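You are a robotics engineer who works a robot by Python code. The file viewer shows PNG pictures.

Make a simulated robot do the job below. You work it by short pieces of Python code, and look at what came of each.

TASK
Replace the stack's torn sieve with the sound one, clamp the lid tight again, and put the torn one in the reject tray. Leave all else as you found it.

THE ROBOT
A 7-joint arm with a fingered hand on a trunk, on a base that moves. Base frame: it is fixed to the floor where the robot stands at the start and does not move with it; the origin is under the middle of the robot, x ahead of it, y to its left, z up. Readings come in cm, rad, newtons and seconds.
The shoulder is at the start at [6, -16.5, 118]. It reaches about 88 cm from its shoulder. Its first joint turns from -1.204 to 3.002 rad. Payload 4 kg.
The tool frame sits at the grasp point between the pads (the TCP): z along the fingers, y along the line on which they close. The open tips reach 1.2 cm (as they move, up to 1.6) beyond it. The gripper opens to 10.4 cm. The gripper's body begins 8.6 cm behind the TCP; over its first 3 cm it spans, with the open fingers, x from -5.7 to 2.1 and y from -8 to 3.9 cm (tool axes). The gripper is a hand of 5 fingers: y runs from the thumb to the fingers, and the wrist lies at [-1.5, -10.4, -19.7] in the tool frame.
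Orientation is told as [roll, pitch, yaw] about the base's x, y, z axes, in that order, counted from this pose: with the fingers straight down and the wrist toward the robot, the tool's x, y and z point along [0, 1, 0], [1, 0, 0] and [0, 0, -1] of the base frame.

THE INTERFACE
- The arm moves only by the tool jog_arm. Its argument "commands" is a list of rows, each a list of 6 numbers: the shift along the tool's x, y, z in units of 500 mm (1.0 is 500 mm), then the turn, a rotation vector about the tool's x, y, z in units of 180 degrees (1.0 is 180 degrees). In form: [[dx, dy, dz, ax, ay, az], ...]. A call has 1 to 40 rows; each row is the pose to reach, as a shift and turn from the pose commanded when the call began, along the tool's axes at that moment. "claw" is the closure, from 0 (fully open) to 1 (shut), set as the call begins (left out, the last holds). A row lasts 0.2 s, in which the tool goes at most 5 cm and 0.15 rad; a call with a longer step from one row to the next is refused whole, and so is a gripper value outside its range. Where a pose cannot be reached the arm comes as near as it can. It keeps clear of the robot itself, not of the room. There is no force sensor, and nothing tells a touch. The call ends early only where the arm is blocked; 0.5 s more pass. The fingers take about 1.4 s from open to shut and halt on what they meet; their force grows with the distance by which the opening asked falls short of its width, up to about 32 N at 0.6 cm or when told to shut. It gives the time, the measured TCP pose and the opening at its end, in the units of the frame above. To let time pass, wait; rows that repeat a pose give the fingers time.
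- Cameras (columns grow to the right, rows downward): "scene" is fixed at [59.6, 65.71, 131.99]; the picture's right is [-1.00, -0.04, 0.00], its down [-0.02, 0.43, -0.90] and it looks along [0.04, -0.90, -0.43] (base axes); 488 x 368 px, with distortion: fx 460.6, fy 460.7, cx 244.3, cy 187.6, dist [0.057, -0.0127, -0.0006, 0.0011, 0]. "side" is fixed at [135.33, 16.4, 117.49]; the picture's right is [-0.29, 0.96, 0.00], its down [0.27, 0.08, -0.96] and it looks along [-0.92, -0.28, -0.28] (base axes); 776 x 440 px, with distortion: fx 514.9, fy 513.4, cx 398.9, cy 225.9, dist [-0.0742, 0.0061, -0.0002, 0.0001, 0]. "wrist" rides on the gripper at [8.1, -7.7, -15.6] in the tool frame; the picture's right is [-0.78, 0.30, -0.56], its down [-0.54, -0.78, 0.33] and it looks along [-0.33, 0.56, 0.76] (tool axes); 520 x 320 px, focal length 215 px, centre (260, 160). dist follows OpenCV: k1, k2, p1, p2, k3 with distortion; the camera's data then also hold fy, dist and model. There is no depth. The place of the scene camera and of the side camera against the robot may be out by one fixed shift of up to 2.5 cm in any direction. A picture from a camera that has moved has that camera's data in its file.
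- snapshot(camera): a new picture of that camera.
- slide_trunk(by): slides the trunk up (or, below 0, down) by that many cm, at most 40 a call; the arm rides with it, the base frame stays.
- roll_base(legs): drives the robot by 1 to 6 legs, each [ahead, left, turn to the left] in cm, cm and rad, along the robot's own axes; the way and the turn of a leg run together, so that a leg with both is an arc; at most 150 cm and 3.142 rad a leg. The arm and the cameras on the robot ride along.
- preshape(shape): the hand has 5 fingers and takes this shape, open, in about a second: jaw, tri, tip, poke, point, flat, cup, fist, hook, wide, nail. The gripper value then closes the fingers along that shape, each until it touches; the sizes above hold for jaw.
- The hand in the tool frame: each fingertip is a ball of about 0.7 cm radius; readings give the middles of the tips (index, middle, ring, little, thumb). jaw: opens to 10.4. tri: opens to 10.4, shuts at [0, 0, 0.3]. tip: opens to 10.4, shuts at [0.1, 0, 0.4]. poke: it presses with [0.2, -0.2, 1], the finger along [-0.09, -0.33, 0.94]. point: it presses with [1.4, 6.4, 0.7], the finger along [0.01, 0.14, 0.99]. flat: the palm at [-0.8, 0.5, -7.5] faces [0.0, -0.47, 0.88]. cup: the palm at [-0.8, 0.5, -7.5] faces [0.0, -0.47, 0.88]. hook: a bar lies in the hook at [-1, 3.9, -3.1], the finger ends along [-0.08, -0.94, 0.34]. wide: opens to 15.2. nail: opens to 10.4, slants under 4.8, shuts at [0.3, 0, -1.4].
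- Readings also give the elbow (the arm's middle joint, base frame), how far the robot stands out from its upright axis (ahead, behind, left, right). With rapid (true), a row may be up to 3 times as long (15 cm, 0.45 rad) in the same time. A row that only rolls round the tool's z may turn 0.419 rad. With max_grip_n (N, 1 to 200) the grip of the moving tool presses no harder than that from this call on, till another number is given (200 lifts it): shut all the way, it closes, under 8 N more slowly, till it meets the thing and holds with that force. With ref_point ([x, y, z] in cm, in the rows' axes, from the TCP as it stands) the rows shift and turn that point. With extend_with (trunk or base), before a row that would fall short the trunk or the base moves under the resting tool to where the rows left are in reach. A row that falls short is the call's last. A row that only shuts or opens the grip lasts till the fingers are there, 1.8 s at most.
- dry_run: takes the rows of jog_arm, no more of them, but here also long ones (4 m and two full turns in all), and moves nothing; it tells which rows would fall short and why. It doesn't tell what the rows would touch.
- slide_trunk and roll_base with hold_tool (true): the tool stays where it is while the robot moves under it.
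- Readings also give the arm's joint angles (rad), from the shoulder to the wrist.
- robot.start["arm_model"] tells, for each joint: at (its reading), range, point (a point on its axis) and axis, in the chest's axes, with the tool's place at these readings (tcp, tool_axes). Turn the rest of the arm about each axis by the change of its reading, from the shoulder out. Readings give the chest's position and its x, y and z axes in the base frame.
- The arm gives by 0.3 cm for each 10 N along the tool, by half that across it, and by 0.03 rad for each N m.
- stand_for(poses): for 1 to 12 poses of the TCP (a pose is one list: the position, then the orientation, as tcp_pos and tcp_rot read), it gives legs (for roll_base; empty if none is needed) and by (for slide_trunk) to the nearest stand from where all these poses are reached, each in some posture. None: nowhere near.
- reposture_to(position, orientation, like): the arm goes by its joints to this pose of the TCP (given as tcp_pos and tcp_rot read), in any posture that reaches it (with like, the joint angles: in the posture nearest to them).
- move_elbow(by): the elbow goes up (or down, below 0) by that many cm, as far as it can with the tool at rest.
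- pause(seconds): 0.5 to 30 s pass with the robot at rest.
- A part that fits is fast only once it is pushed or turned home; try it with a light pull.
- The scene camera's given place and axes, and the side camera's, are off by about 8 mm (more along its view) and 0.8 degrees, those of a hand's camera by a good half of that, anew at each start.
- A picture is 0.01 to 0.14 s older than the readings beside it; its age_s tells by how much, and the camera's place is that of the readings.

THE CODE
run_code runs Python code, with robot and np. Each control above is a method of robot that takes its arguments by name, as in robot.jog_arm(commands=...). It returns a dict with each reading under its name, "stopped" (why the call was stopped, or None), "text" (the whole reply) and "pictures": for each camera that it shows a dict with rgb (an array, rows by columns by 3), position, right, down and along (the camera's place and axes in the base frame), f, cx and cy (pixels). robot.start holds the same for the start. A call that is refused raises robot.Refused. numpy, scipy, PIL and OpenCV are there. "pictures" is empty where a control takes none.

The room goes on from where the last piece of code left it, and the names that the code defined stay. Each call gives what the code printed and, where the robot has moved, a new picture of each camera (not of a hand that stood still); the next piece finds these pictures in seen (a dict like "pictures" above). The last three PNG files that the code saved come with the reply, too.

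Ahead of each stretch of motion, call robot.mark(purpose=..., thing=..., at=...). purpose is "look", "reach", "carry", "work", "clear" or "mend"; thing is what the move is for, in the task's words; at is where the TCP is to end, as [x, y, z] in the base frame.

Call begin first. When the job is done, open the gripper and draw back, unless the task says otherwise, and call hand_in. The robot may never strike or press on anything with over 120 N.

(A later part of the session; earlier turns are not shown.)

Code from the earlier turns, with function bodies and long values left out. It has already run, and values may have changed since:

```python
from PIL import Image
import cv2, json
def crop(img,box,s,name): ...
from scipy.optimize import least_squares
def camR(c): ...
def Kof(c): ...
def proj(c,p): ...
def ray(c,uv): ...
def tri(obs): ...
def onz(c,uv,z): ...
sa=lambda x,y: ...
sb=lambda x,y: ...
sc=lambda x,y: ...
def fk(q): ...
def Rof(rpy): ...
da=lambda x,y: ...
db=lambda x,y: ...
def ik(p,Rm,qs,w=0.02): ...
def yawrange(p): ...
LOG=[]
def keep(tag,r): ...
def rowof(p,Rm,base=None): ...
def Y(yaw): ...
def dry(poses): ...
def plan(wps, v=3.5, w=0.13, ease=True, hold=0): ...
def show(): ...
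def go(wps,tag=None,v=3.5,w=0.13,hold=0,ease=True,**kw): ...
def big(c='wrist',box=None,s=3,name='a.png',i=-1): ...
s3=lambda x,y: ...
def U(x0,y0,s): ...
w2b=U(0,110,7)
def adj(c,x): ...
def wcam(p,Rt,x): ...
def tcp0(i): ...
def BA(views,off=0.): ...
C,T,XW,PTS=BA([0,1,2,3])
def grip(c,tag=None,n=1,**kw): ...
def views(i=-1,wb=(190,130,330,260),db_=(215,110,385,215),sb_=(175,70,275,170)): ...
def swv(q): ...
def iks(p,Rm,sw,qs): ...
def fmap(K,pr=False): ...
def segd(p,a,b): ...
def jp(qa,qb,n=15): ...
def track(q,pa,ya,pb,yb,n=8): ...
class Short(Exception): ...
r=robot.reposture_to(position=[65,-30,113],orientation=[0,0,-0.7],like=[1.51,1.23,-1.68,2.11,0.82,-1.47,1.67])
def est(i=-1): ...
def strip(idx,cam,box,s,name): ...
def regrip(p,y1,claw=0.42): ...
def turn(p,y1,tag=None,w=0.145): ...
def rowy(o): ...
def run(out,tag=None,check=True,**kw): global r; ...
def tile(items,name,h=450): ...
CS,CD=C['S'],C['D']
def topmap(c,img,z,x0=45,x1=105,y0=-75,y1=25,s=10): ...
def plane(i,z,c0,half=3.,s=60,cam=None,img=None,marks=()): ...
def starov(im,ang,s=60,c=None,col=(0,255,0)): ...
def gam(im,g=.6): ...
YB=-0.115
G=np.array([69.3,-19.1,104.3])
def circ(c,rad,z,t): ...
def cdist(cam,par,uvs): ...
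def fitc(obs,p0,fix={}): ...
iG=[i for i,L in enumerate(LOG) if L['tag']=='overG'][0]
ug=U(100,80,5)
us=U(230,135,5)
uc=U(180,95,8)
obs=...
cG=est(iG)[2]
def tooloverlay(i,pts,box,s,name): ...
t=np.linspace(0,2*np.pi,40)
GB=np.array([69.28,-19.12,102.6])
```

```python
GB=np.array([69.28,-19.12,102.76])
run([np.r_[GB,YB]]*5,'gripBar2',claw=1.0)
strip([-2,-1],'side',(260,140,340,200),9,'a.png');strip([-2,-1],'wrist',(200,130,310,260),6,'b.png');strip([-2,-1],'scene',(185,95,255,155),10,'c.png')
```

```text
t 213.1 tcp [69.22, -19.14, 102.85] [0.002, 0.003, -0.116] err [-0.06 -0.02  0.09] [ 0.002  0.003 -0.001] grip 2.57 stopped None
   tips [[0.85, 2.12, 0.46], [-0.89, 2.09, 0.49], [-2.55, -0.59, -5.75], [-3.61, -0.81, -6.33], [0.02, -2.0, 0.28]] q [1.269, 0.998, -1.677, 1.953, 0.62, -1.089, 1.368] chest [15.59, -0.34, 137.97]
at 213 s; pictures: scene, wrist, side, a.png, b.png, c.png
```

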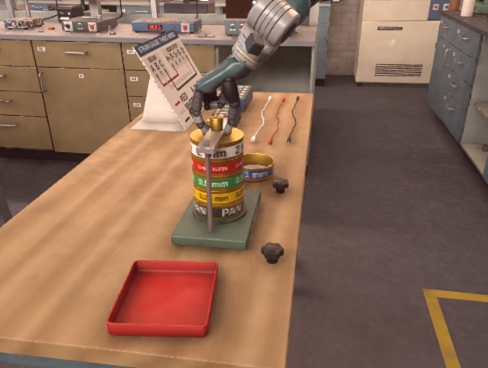

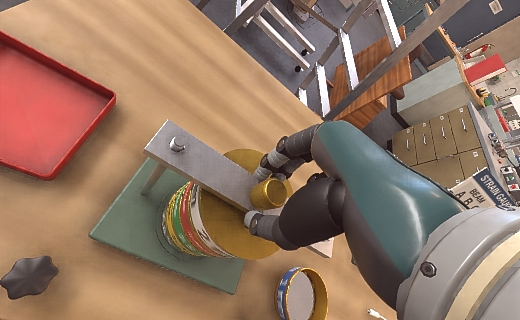

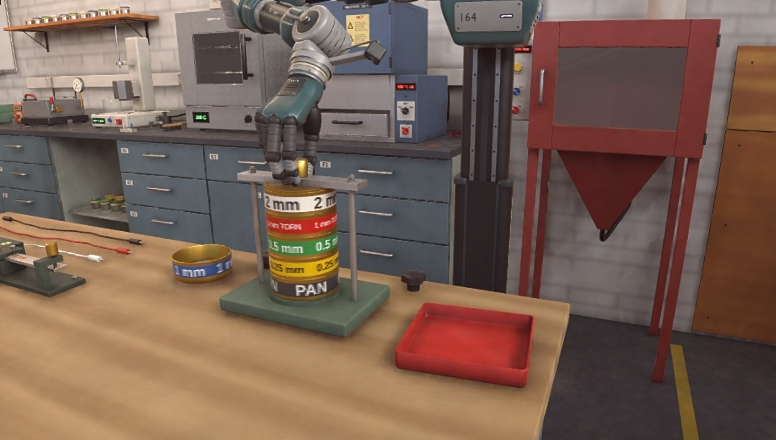

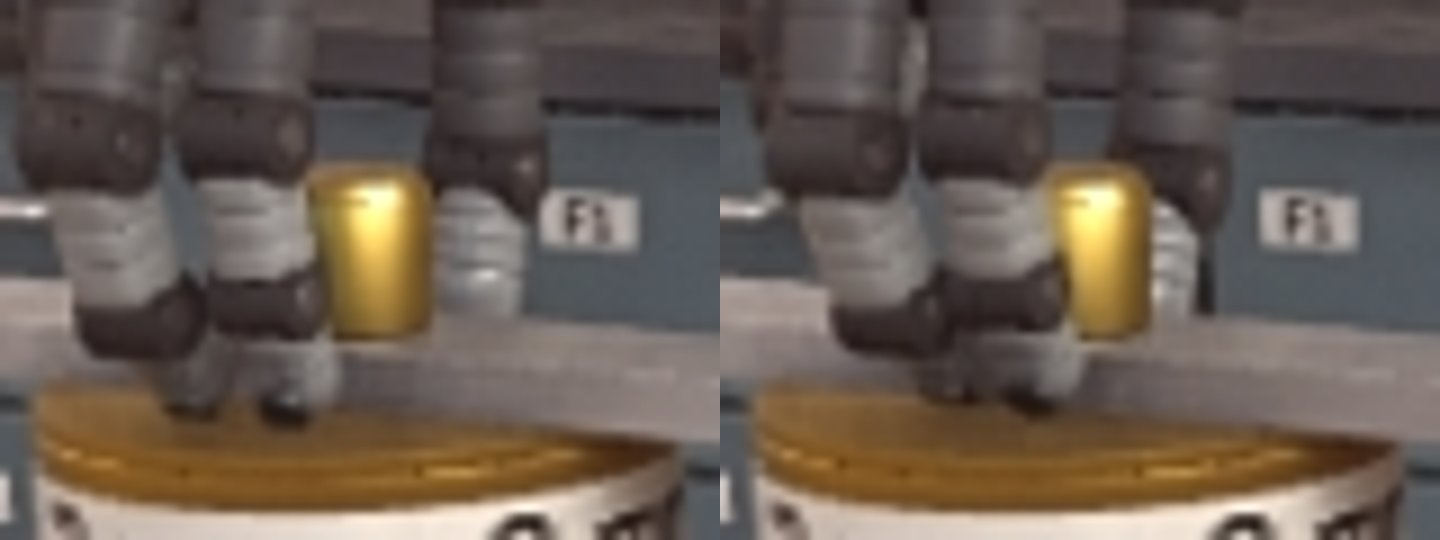

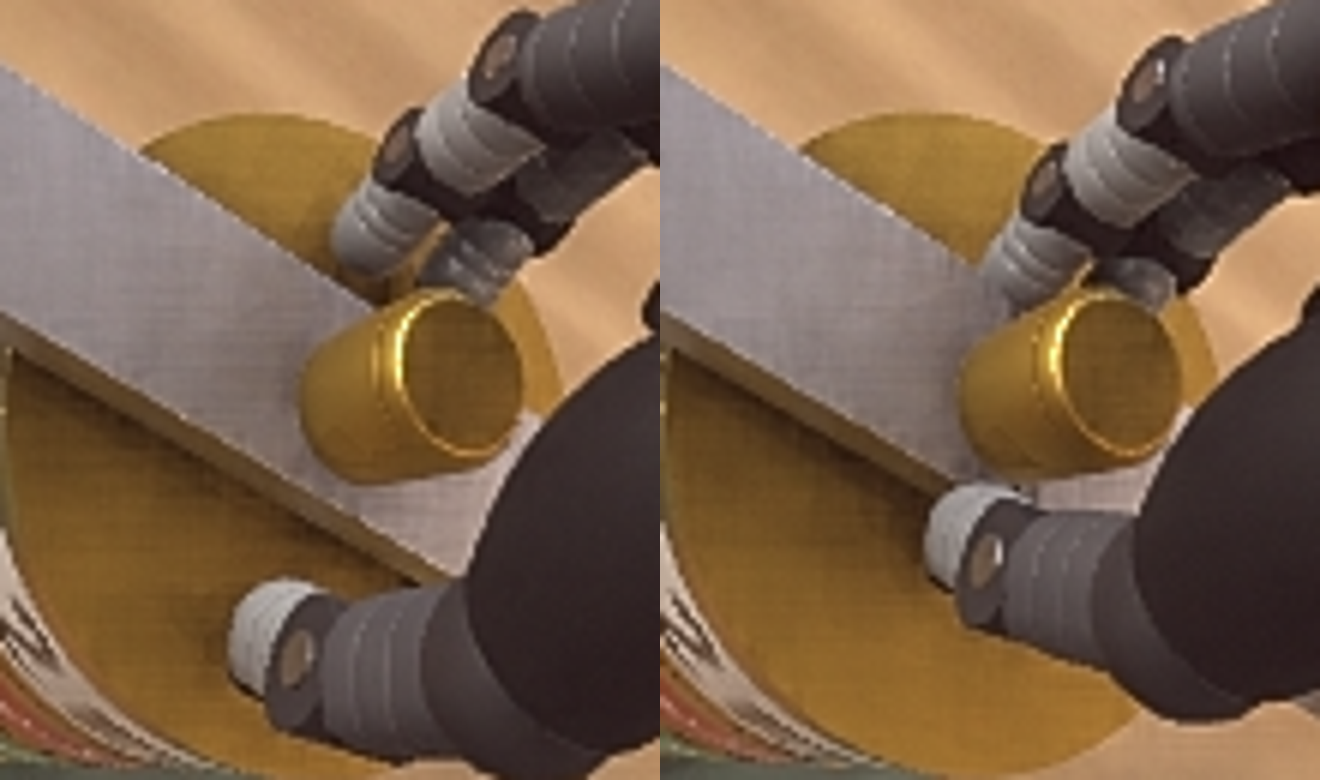

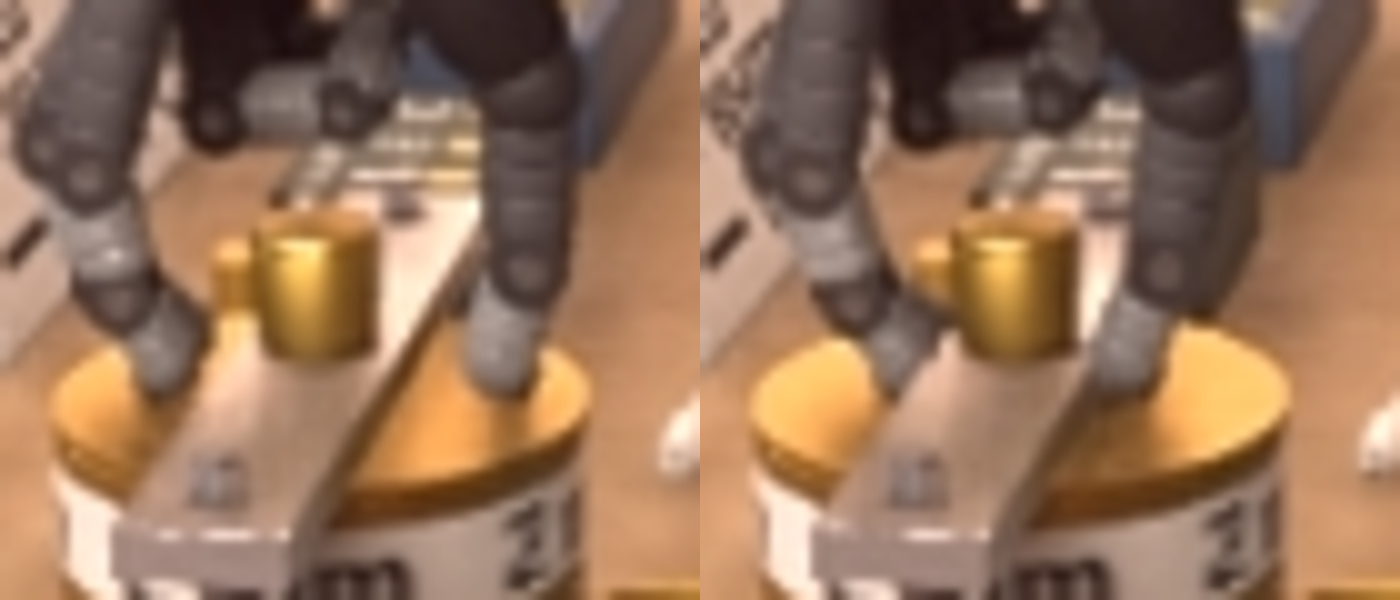

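```python
robot.mark(purpose='carry',thing='lid: lift it off the rods and set it on the table',at=[61.5,9,84.7])
go([(GB+[0,0,1.3],YB)],tag='liftBar1',v=.35,ease=False)
strip([-2,-1],'side',(230,135,375,215),5,'a.png');strip([-2,-1],'wrist',(130,110,340,270),3.5,'b.png');strip([-2,-1],'scene',(185,95,255,165),10,'c.png')
```

```text
t 215.0 tcp [69.18, -18.97, 104.12] [0.0, 0.002, -0.115] err [-0.1   0.15  0.06] [ 0.     0.002 -0.   ] grip 2.39 stopped None
   tips [[0.77, 2.04, 0.39], [-0.73, 2.05, 0.4], [-2.5, -0.38, -6.62], [-3.73, -0.53, -7.13], [0.02, -2.0, 0.28]] q [1.285, 1.005, -1.663, 1.976, 0.637, -1.114, 1.36] chest [15.7, -0.38, 138.03]
at 215 s; pictures: scene, wrist, side, a.png, b.png, c.png
```

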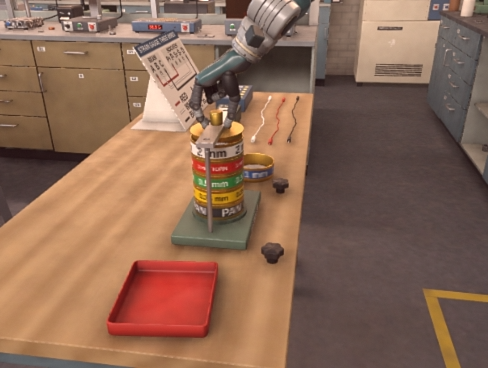

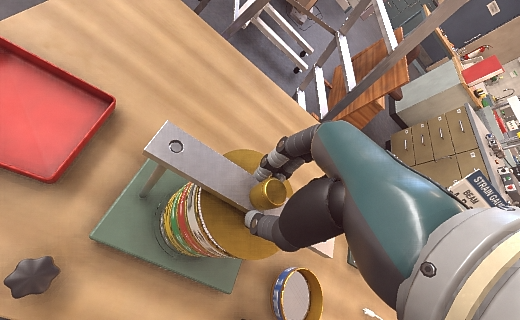

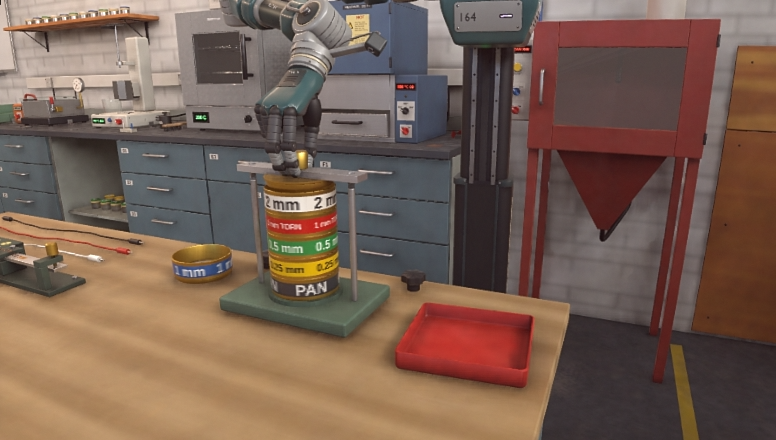

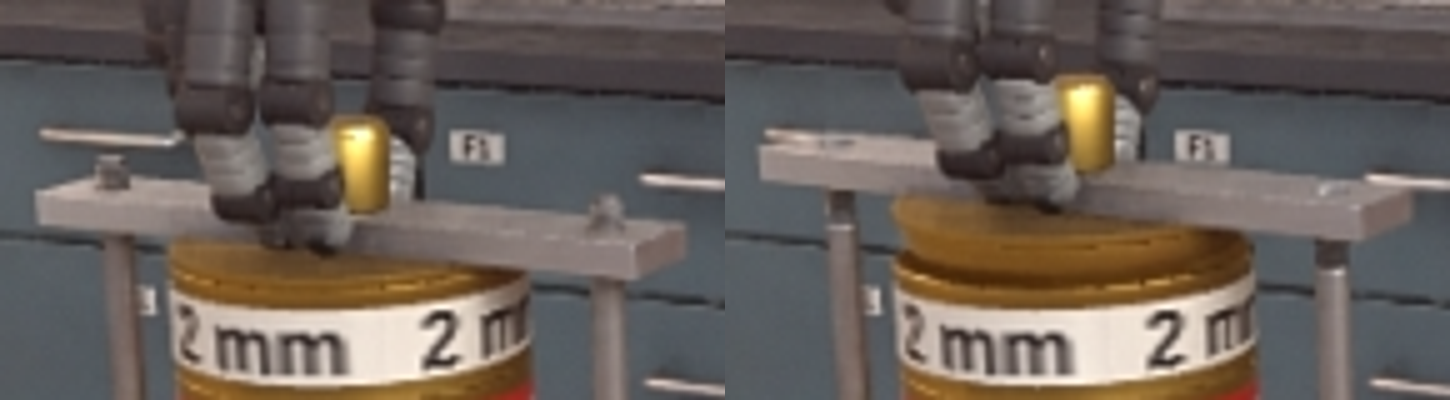

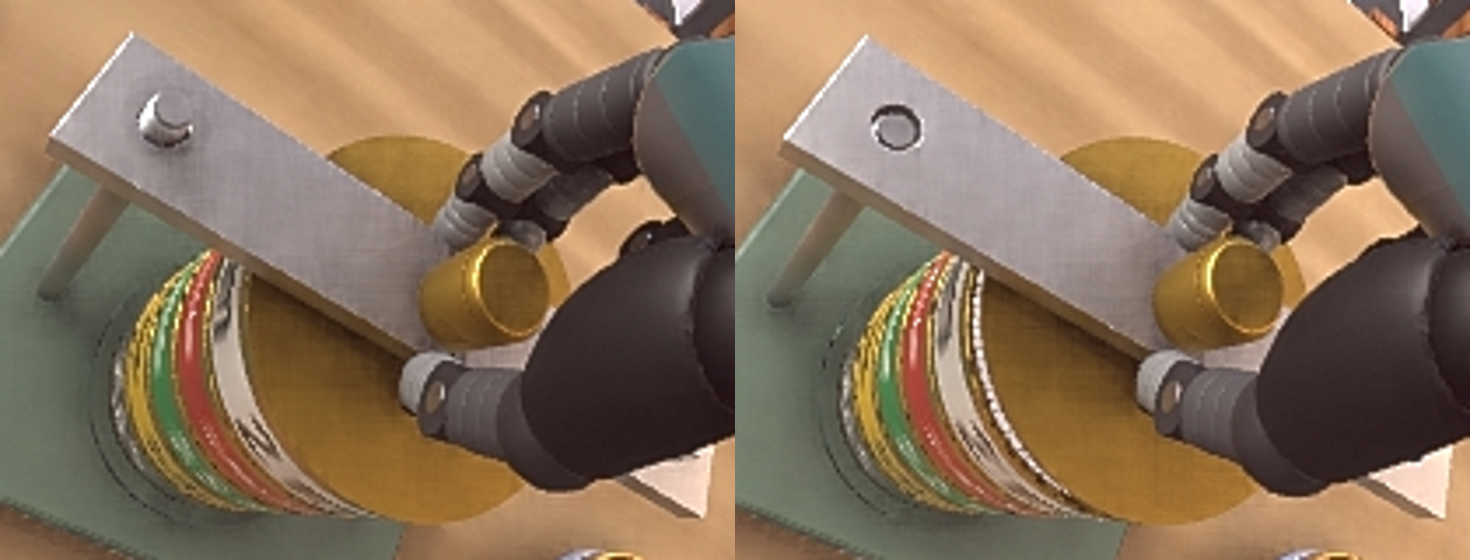

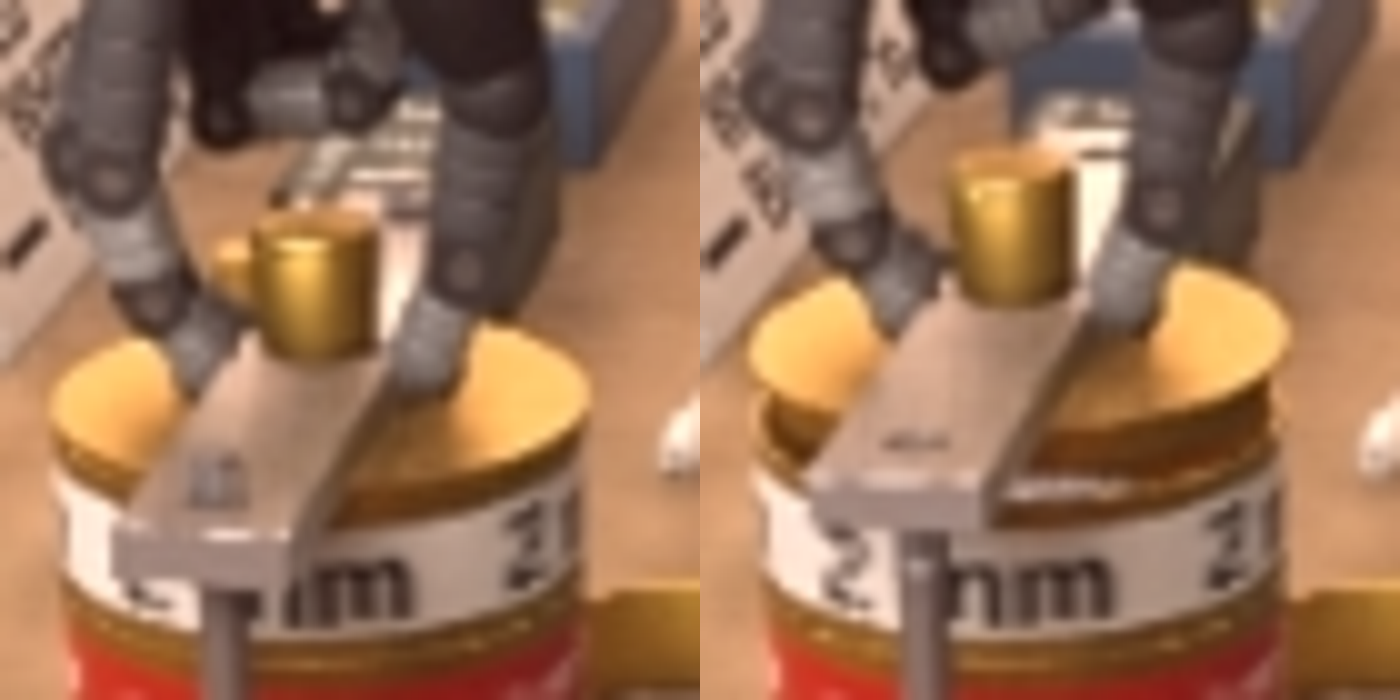

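```python
go([(GB+[0,0,4.0],YB)],tag='liftBar2',v=.8)
big('side',(230,125,375,225),8,'a.png');big('wrist',(130,110,340,280),6,'b.png');big('scene',(180,85,260,175),11,'c.png')
```

```text
t 216.6 tcp [69.17, -19.18, 106.7] [0.002, 0.001, -0.115] err [-0.11 -0.06 -0.06] [ 0.002  0.001 -0.   ] grip 2.39 stopped None
   tips [[0.77, 2.04, 0.39], [-0.73, 2.05, 0.4], [-2.5, -0.38, -6.62], [-3.73, -0.53, -7.13], [0.02, -2.0, 0.28]] q [1.325, 1.025, -1.634, 2.009, 0.696, -1.155, 1.325] chest [15.69, -0.38, 138.03]
at 217 s; pictures: scene, wrist, side, a.png, b.png, c.png
```

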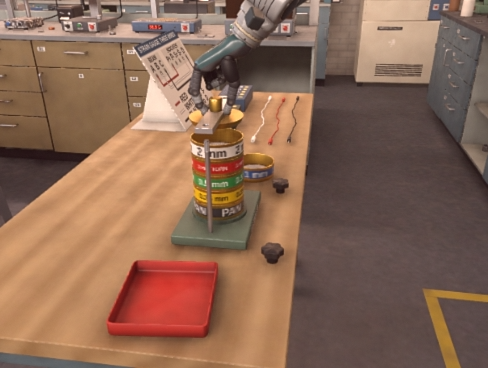

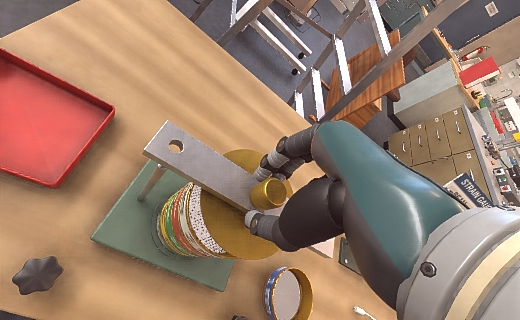

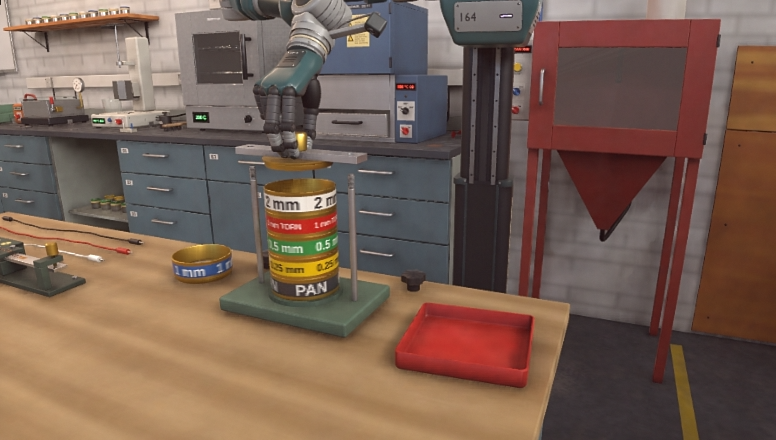

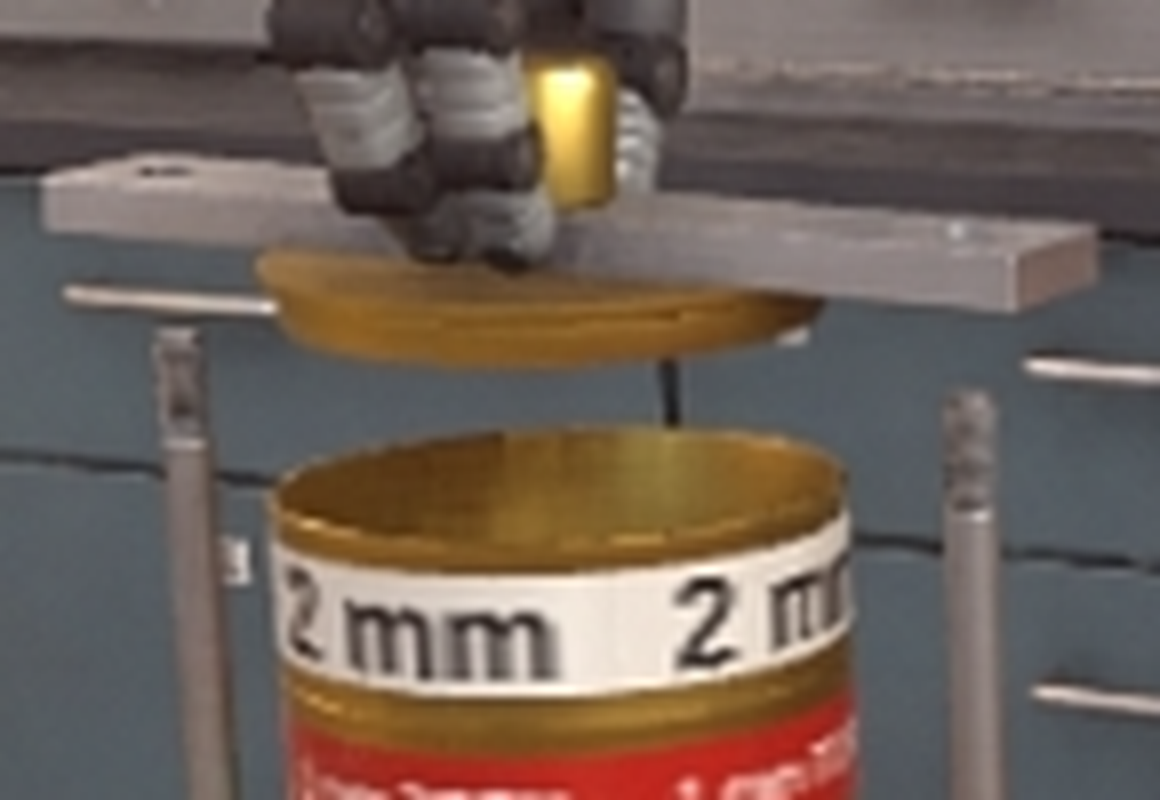

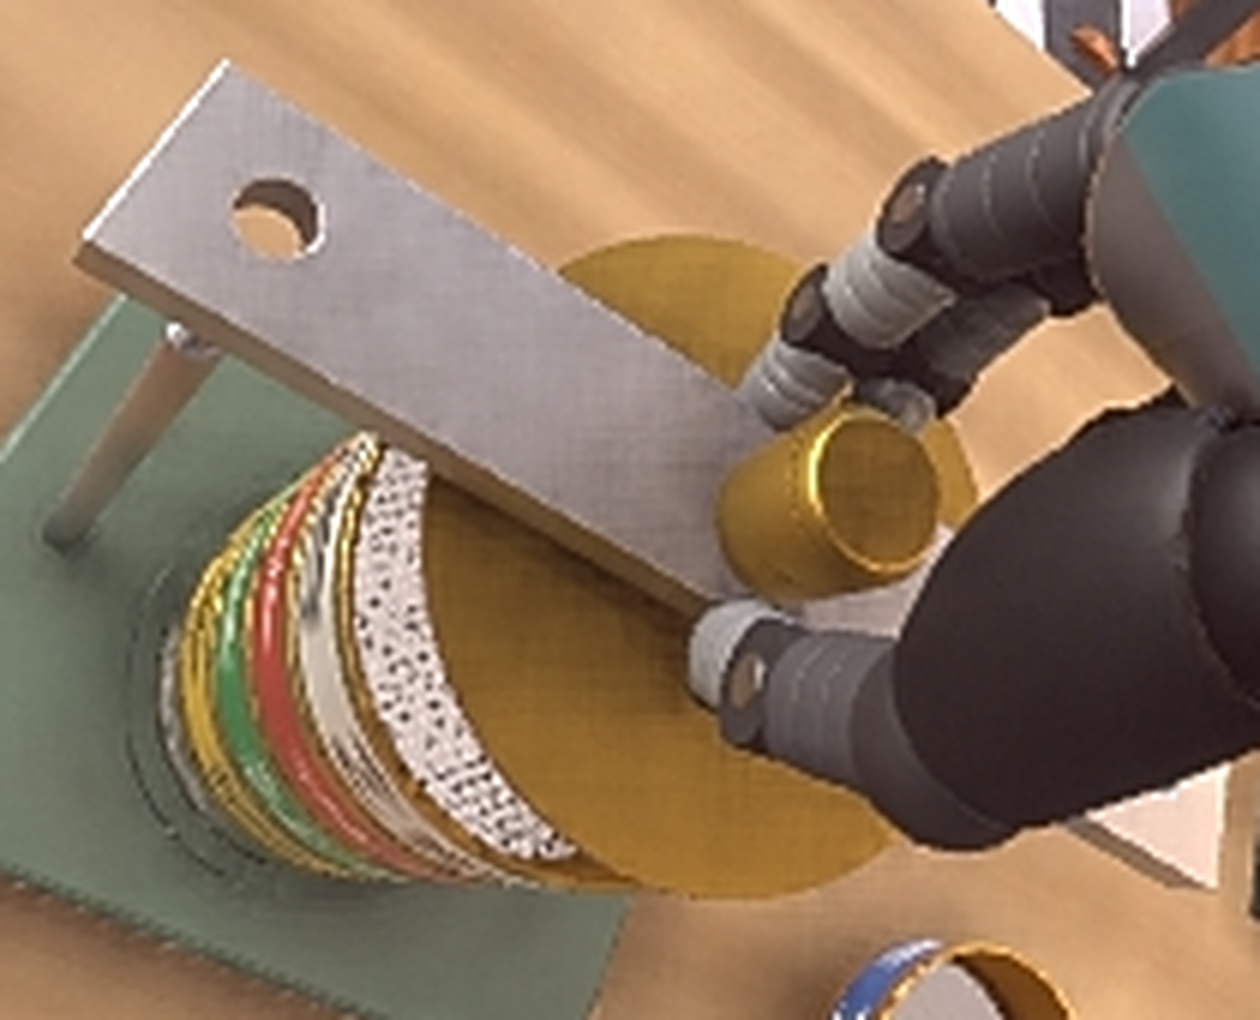

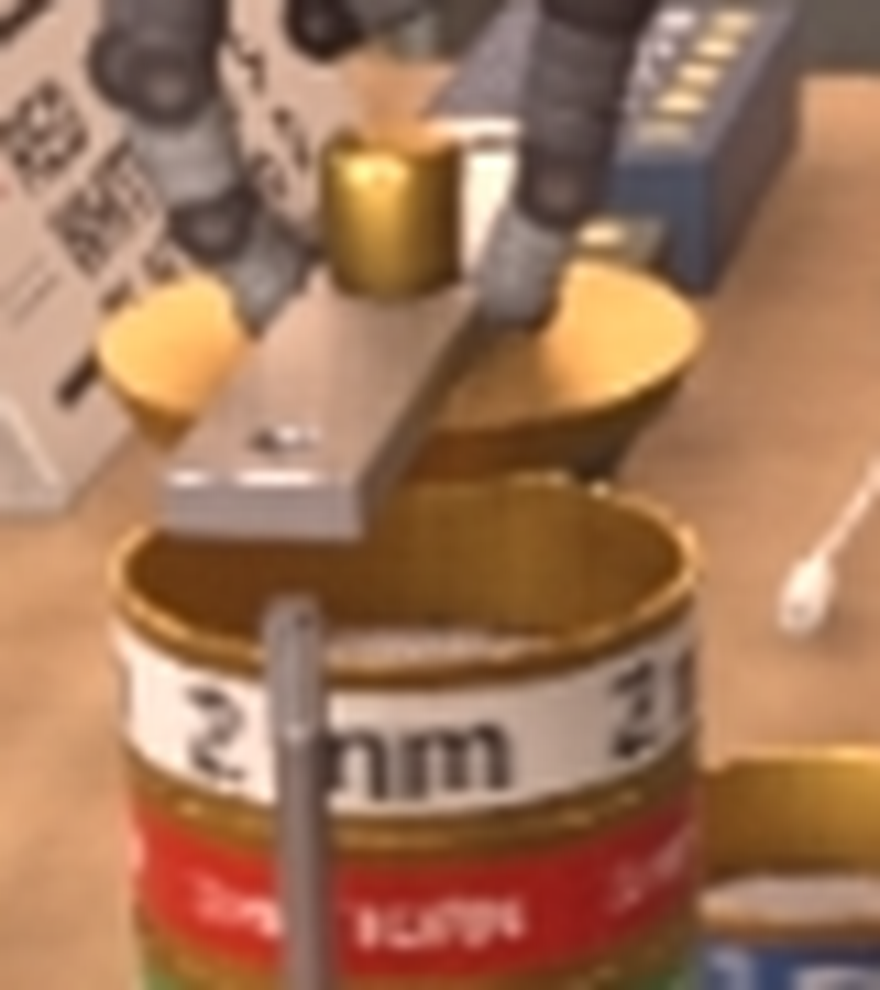

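```python
PD=np.array([61.6,8.6,84.4])
robot.mark(purpose='carry',thing='lid: set it on the table',at=PD.tolist())
b=plan([([68.5,-17,108.5],YB),([63,3,107.5],-0.03),([61.6,8.6,100],0),([61.6,8.6,85.6],0)],v=3.0)
run(b+[np.r_[PD[:2],z,0] for z in(85.0,84.65,84.4)],tag='downLid')
big('side',(400,240,580,330),7,'a.png');big('scene',(200,250,320,360),9,'b.png');big('wrist',(130,110,340,280),5,'c.png')
```

```text
t 221.2 tcp [61.57, 8.58, 84.51] [0.002, 0.001, -0.002] err [-0.03 -0.02  0.11] [ 0.002  0.001 -0.002] grip 2.4 stopped None
   tips [[0.77, 2.04, 0.39], [-0.73, 2.05, 0.4], [-2.5, -0.38, -6.62], [-3.73, -0.53, -7.13], [0.02, -2.0, 0.28]] q [0.955, 0.204, -1.888, 1.51, 0.243, -1.23, 1.808] chest [15.63, -0.15, 138.13]
at 221 s; pictures: scene, wrist, side, a.png, b.png, c.png
```

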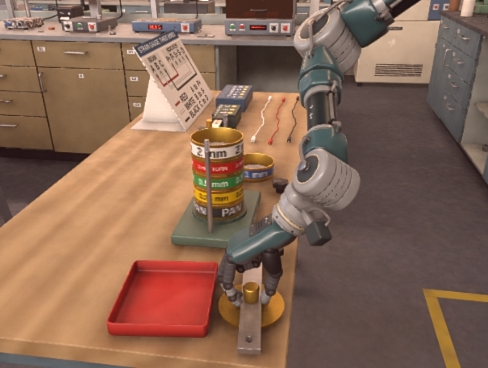

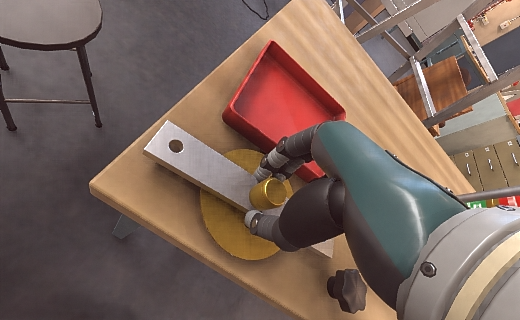

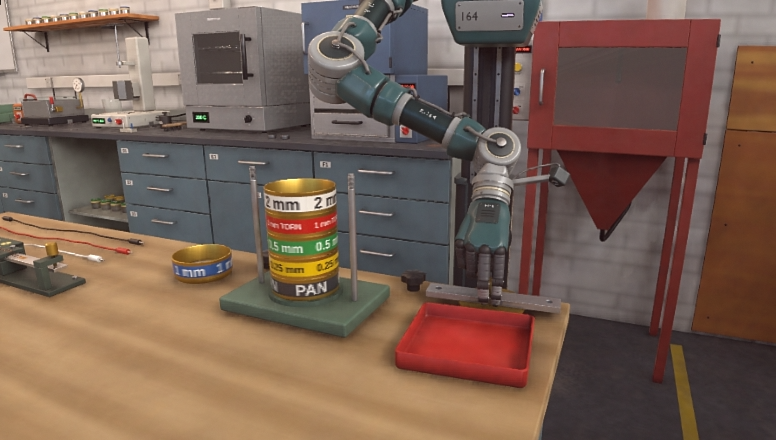

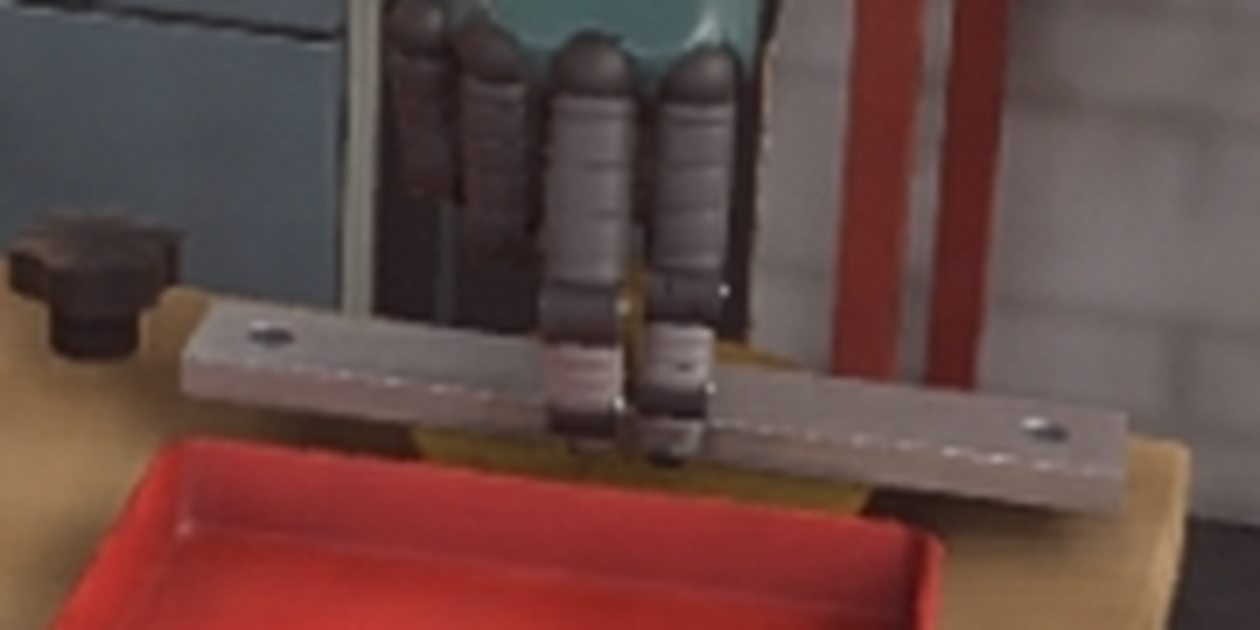

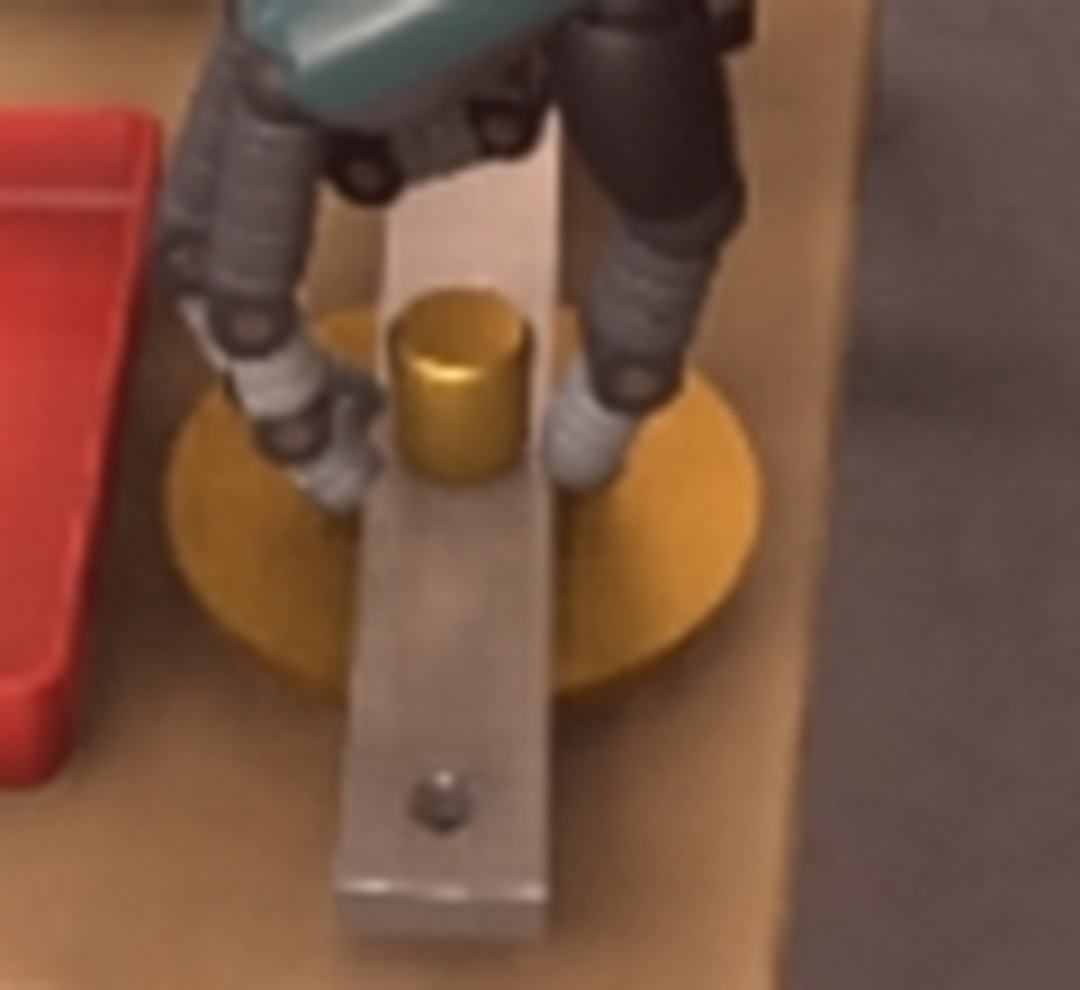

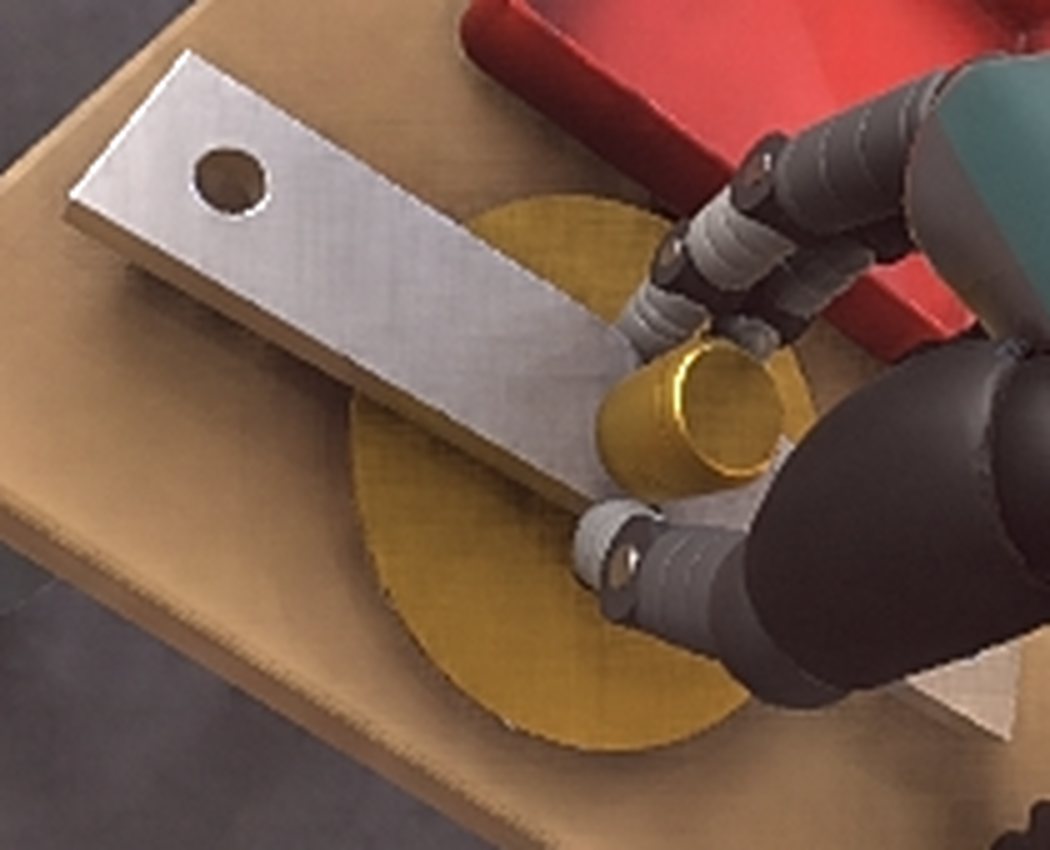

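```python
robot.mark(purpose='clear',thing='lid',at=[61.6,8.6,91])
run([np.r_[PD,0]]+[np.r_[PD[:2],z,0] for z in(84.5,84.7,85.6,87.5,91)],tag='relLid',claw=0.45)
big('side',(255,170,355,310),8,'a.png');big('scene',(182,118,282,228),10,'b.png');big('side',(160,235,245,292),12,'c.png')
```

```text
t 223.9 tcp [61.51, 8.66, 90.88] [0.002, 0.001, -0.004] err [-0.09  0.06 -0.12] [ 0.002  0.001 -0.004] grip 5.88 stopped None
   tips [[0.98, 3.57, 0.41], [-0.79, 3.46, 0.36], [-2.5, -0.64, -5.58], [-3.6, -0.74, -6.19], [-0.04, -3.72, 0.26]] q [1.044, 0.251, -1.834, 1.689, 0.325, -1.358, 1.77] chest [15.65, -0.19, 138.19]
at 224 s; pictures: scene, wrist, side, a.png, b.png, c.png
```

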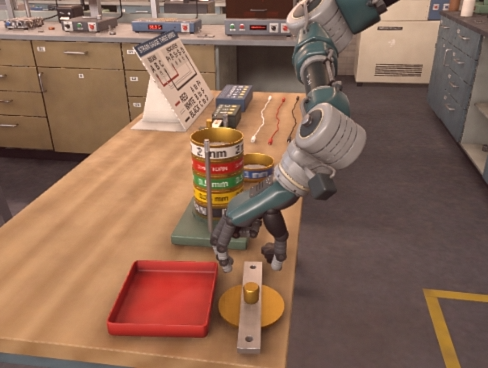

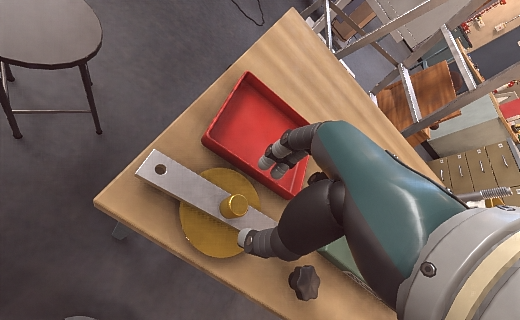

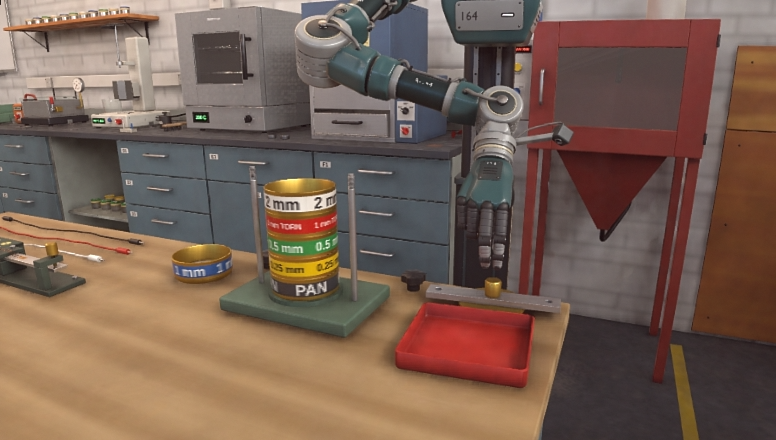

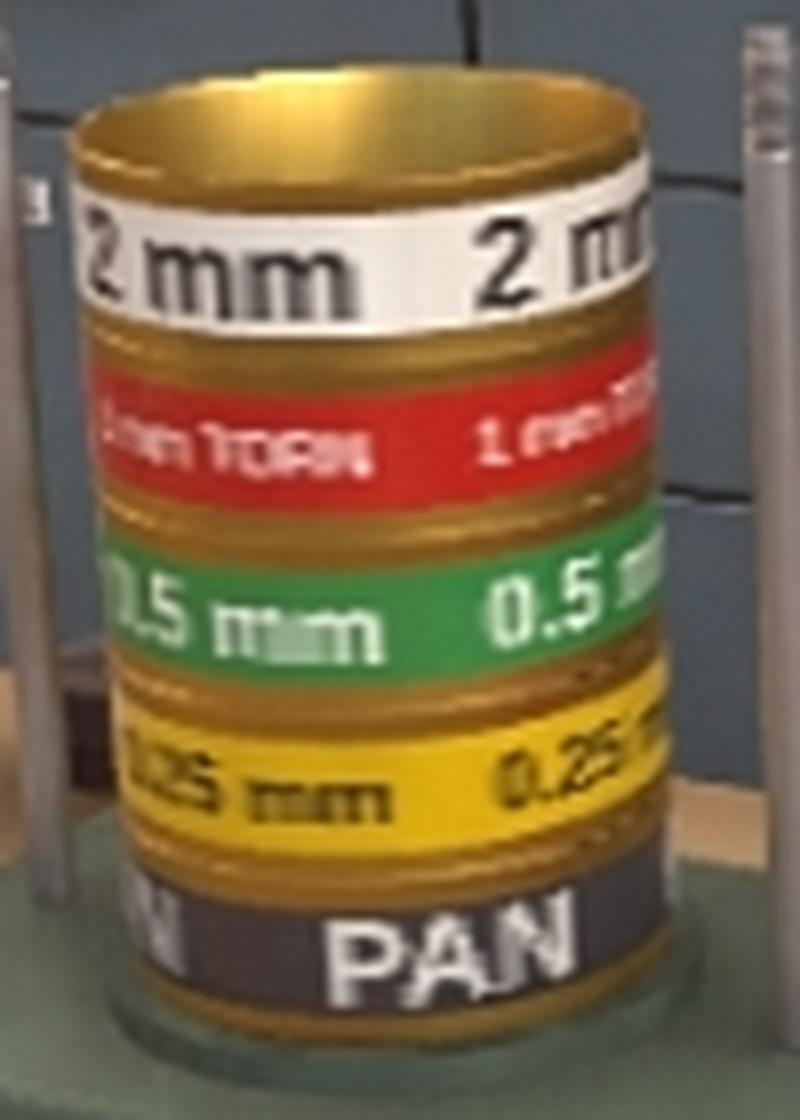

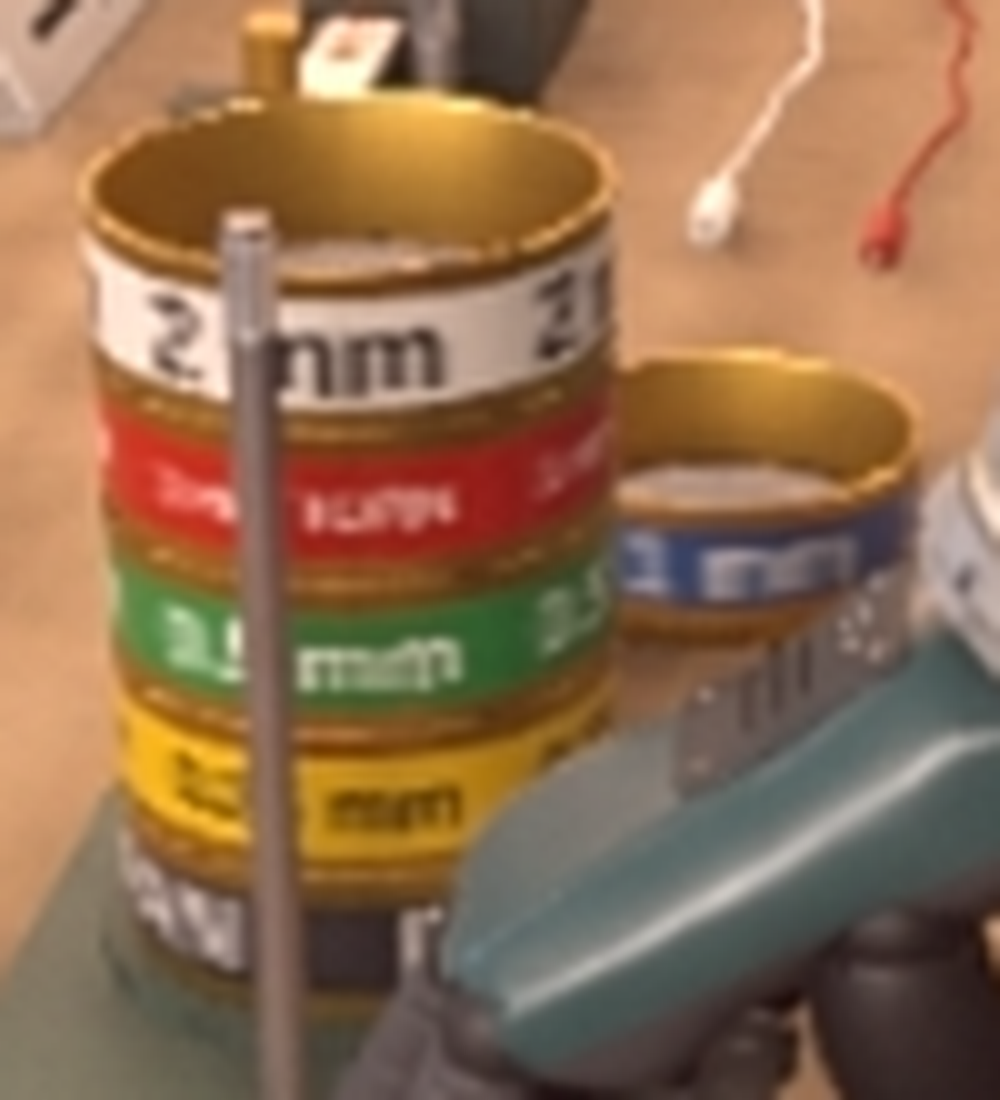

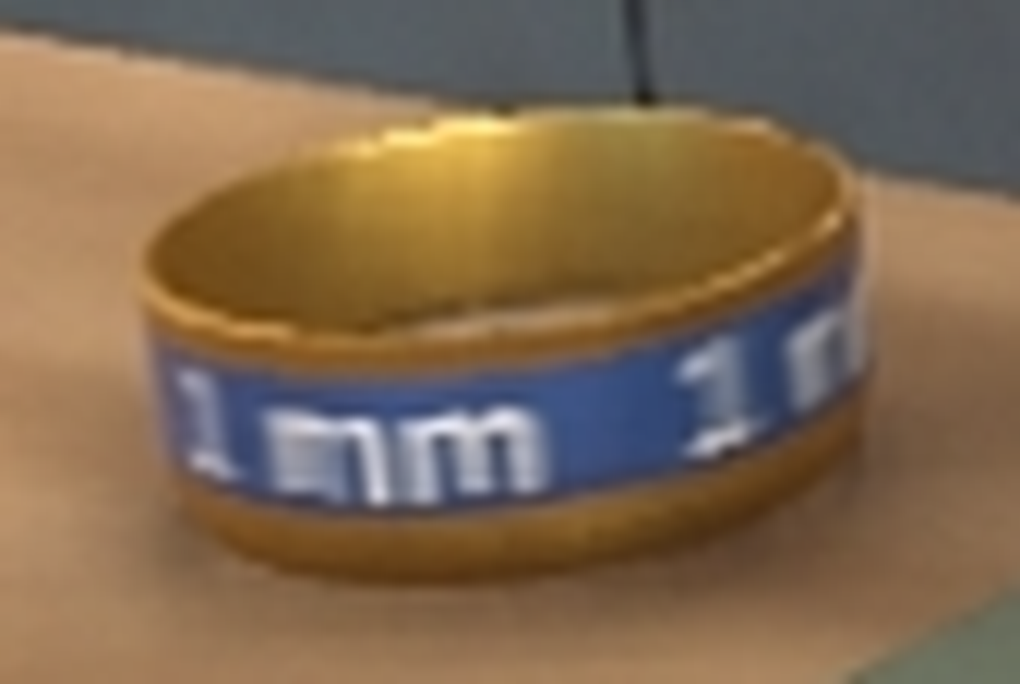

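```python
ua=U(255,170,8);ub=U(182,118,10);uc=U(160,235,12)
top=fitc([(CD,[ua(*p) for p in[(70,145),(130,103),(250,72),(400,62),(550,74),(647,112)]]),(CS,[ub(*p) for p in[(80,192),(140,133),(250,98),(400,90),(540,115),(617,185)]])],[69.3,-19.1,5.2,101.3]);print(top[0].round(2),top[1].round(1))
sp=fitc([(CD,[uc(*p) for p in[(140,272),(220,195),(400,130),(600,106),(780,125),(860,190)]]),(CS,[ub(*p) for p in[(640,360),(740,346),(850,368),(921,440)]])],[62.4,-43.2,5.2,86]);print(sp[0].round(2),sp[1].round(1))
for nm,p in dict(w_top=(380,214),w_bot=(380,338),r_top=(380,392),r_bot=(380,517),g_top=(380,569),g_bot=(380,687),y_top=(380,740),y_bot=(380,857),p_top=(380,908)).items():
    s=fitc([(CD,[ua(*p)])],[69.3,-19.13,5.2,95],{0:69.3,1:-19.13,2:5.2})[0]
    zs=np.arange(84,104,.02);tt=np.linspace(-.6,1.4,100)
    best=min(zs,key=lambda z:np.linalg.norm(proj(CD,circ([69.3,-19.13],5.2,z,tt))-ua(*p),axis=1).min())
    print(nm,round(best,2))
for nm,p,rad in[('b_top',(500,371),5.2),('b_bot',(500,512),5.2),('bottom',(500,582),4.8)]:
    zs=np.arange(80,88,.02);best=min(zs,key=lambda z:np.linalg.norm(proj(CD,circ(sp[0][:2],rad,z,np.linspace(-.3,1.6,300)))-uc(*p),axis=1).min());print(nm,round(best,2))
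```

```text
[ 69.32 -19.14   5.19 101.46] [-0.1 -0.7  0.4  0.4 -0.1 -0.2  0.3 -0.2  0.2  0.2 -0.1  0.2]
[ 62.64 -43.09   5.15  86.33] [ 0.2 -0.6  0.2  0.3  0.1 -0.1 -0.4  0.4 -0.1 -0. ]
w_top 100.88
w_bot 98.7
r_top 97.76
r_bot 95.52
g_top 94.56
g_bot 92.4
y_top 91.42
y_bot 89.2
p_top 88.22
b_top 85.76
b_bot 83.62
bottom 82.4
at 224 s; pictures: none, as the robot has not moved
```

```python
SC=np.array([69.28,-19.12])
def tcp_for(c,z,yaw,off=(-0.5,0)):
    return np.r_[np.array(c)-(Y(yaw)@np.array([off[0],off[1],0]))[:2],z]
robot.mark(purpose='reach',thing='top sieve (2 mm)',at=tcp_for(SC,100,YB).tolist())
r=robot.preshape(shape='wide');show()
go([([61.6,6,103],0),([64,-5,108.5],-.05),([68.5,-16.5,108],YB),(tcp_for(SC,104,YB),YB)],tag='over2',v=4,claw=0.17)
big('side',(235,100,375,225),8,'a.png');big('scene',(165,60,285,175),9,'b.png');big('wrist',(140,90,360,300),5,'c.png')
```

```text
t 224.8 tcp [61.55, 8.75, 90.95] [0.002, 0.001, -0.002] err [-0.05  0.15 -0.05] [ 0.002  0.001 -0.002] grip 15.18 stopped None
   tips [[0.6, 8.16, -1.44], [-1.13, 8.11, -1.33], [-2.84, 7.49, -1.18], [-4.78, 6.9, -2.89], [0.06, -8.35, -1.41]] q [1.044, 0.25, -1.834, 1.689, 0.326, -1.358, 1.77] chest [15.67, -0.17, 138.19]
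t 227.9 tcp [69.21, -18.64, 104.01] [0.003, 0.003, -0.115] err [-0.13 -0.02  0.01] [ 0.003  0.003 -0.   ] grip 12.62 stopped None
   tips [[0.62, 7.08, -0.43], [-1.2, 7.04, -0.29], [-2.74, 7.13, -0.62], [-4.26, 6.59, -2.67], [-0.01, -7.13, -0.47]] q [1.281, 0.99, -1.665, 1.967, 0.635, -1.115, 1.367] chest [15.54, -0.42, 138.11]
at 228 s; pictures: scene, wrist, side, a.png, b.png, c.png
```

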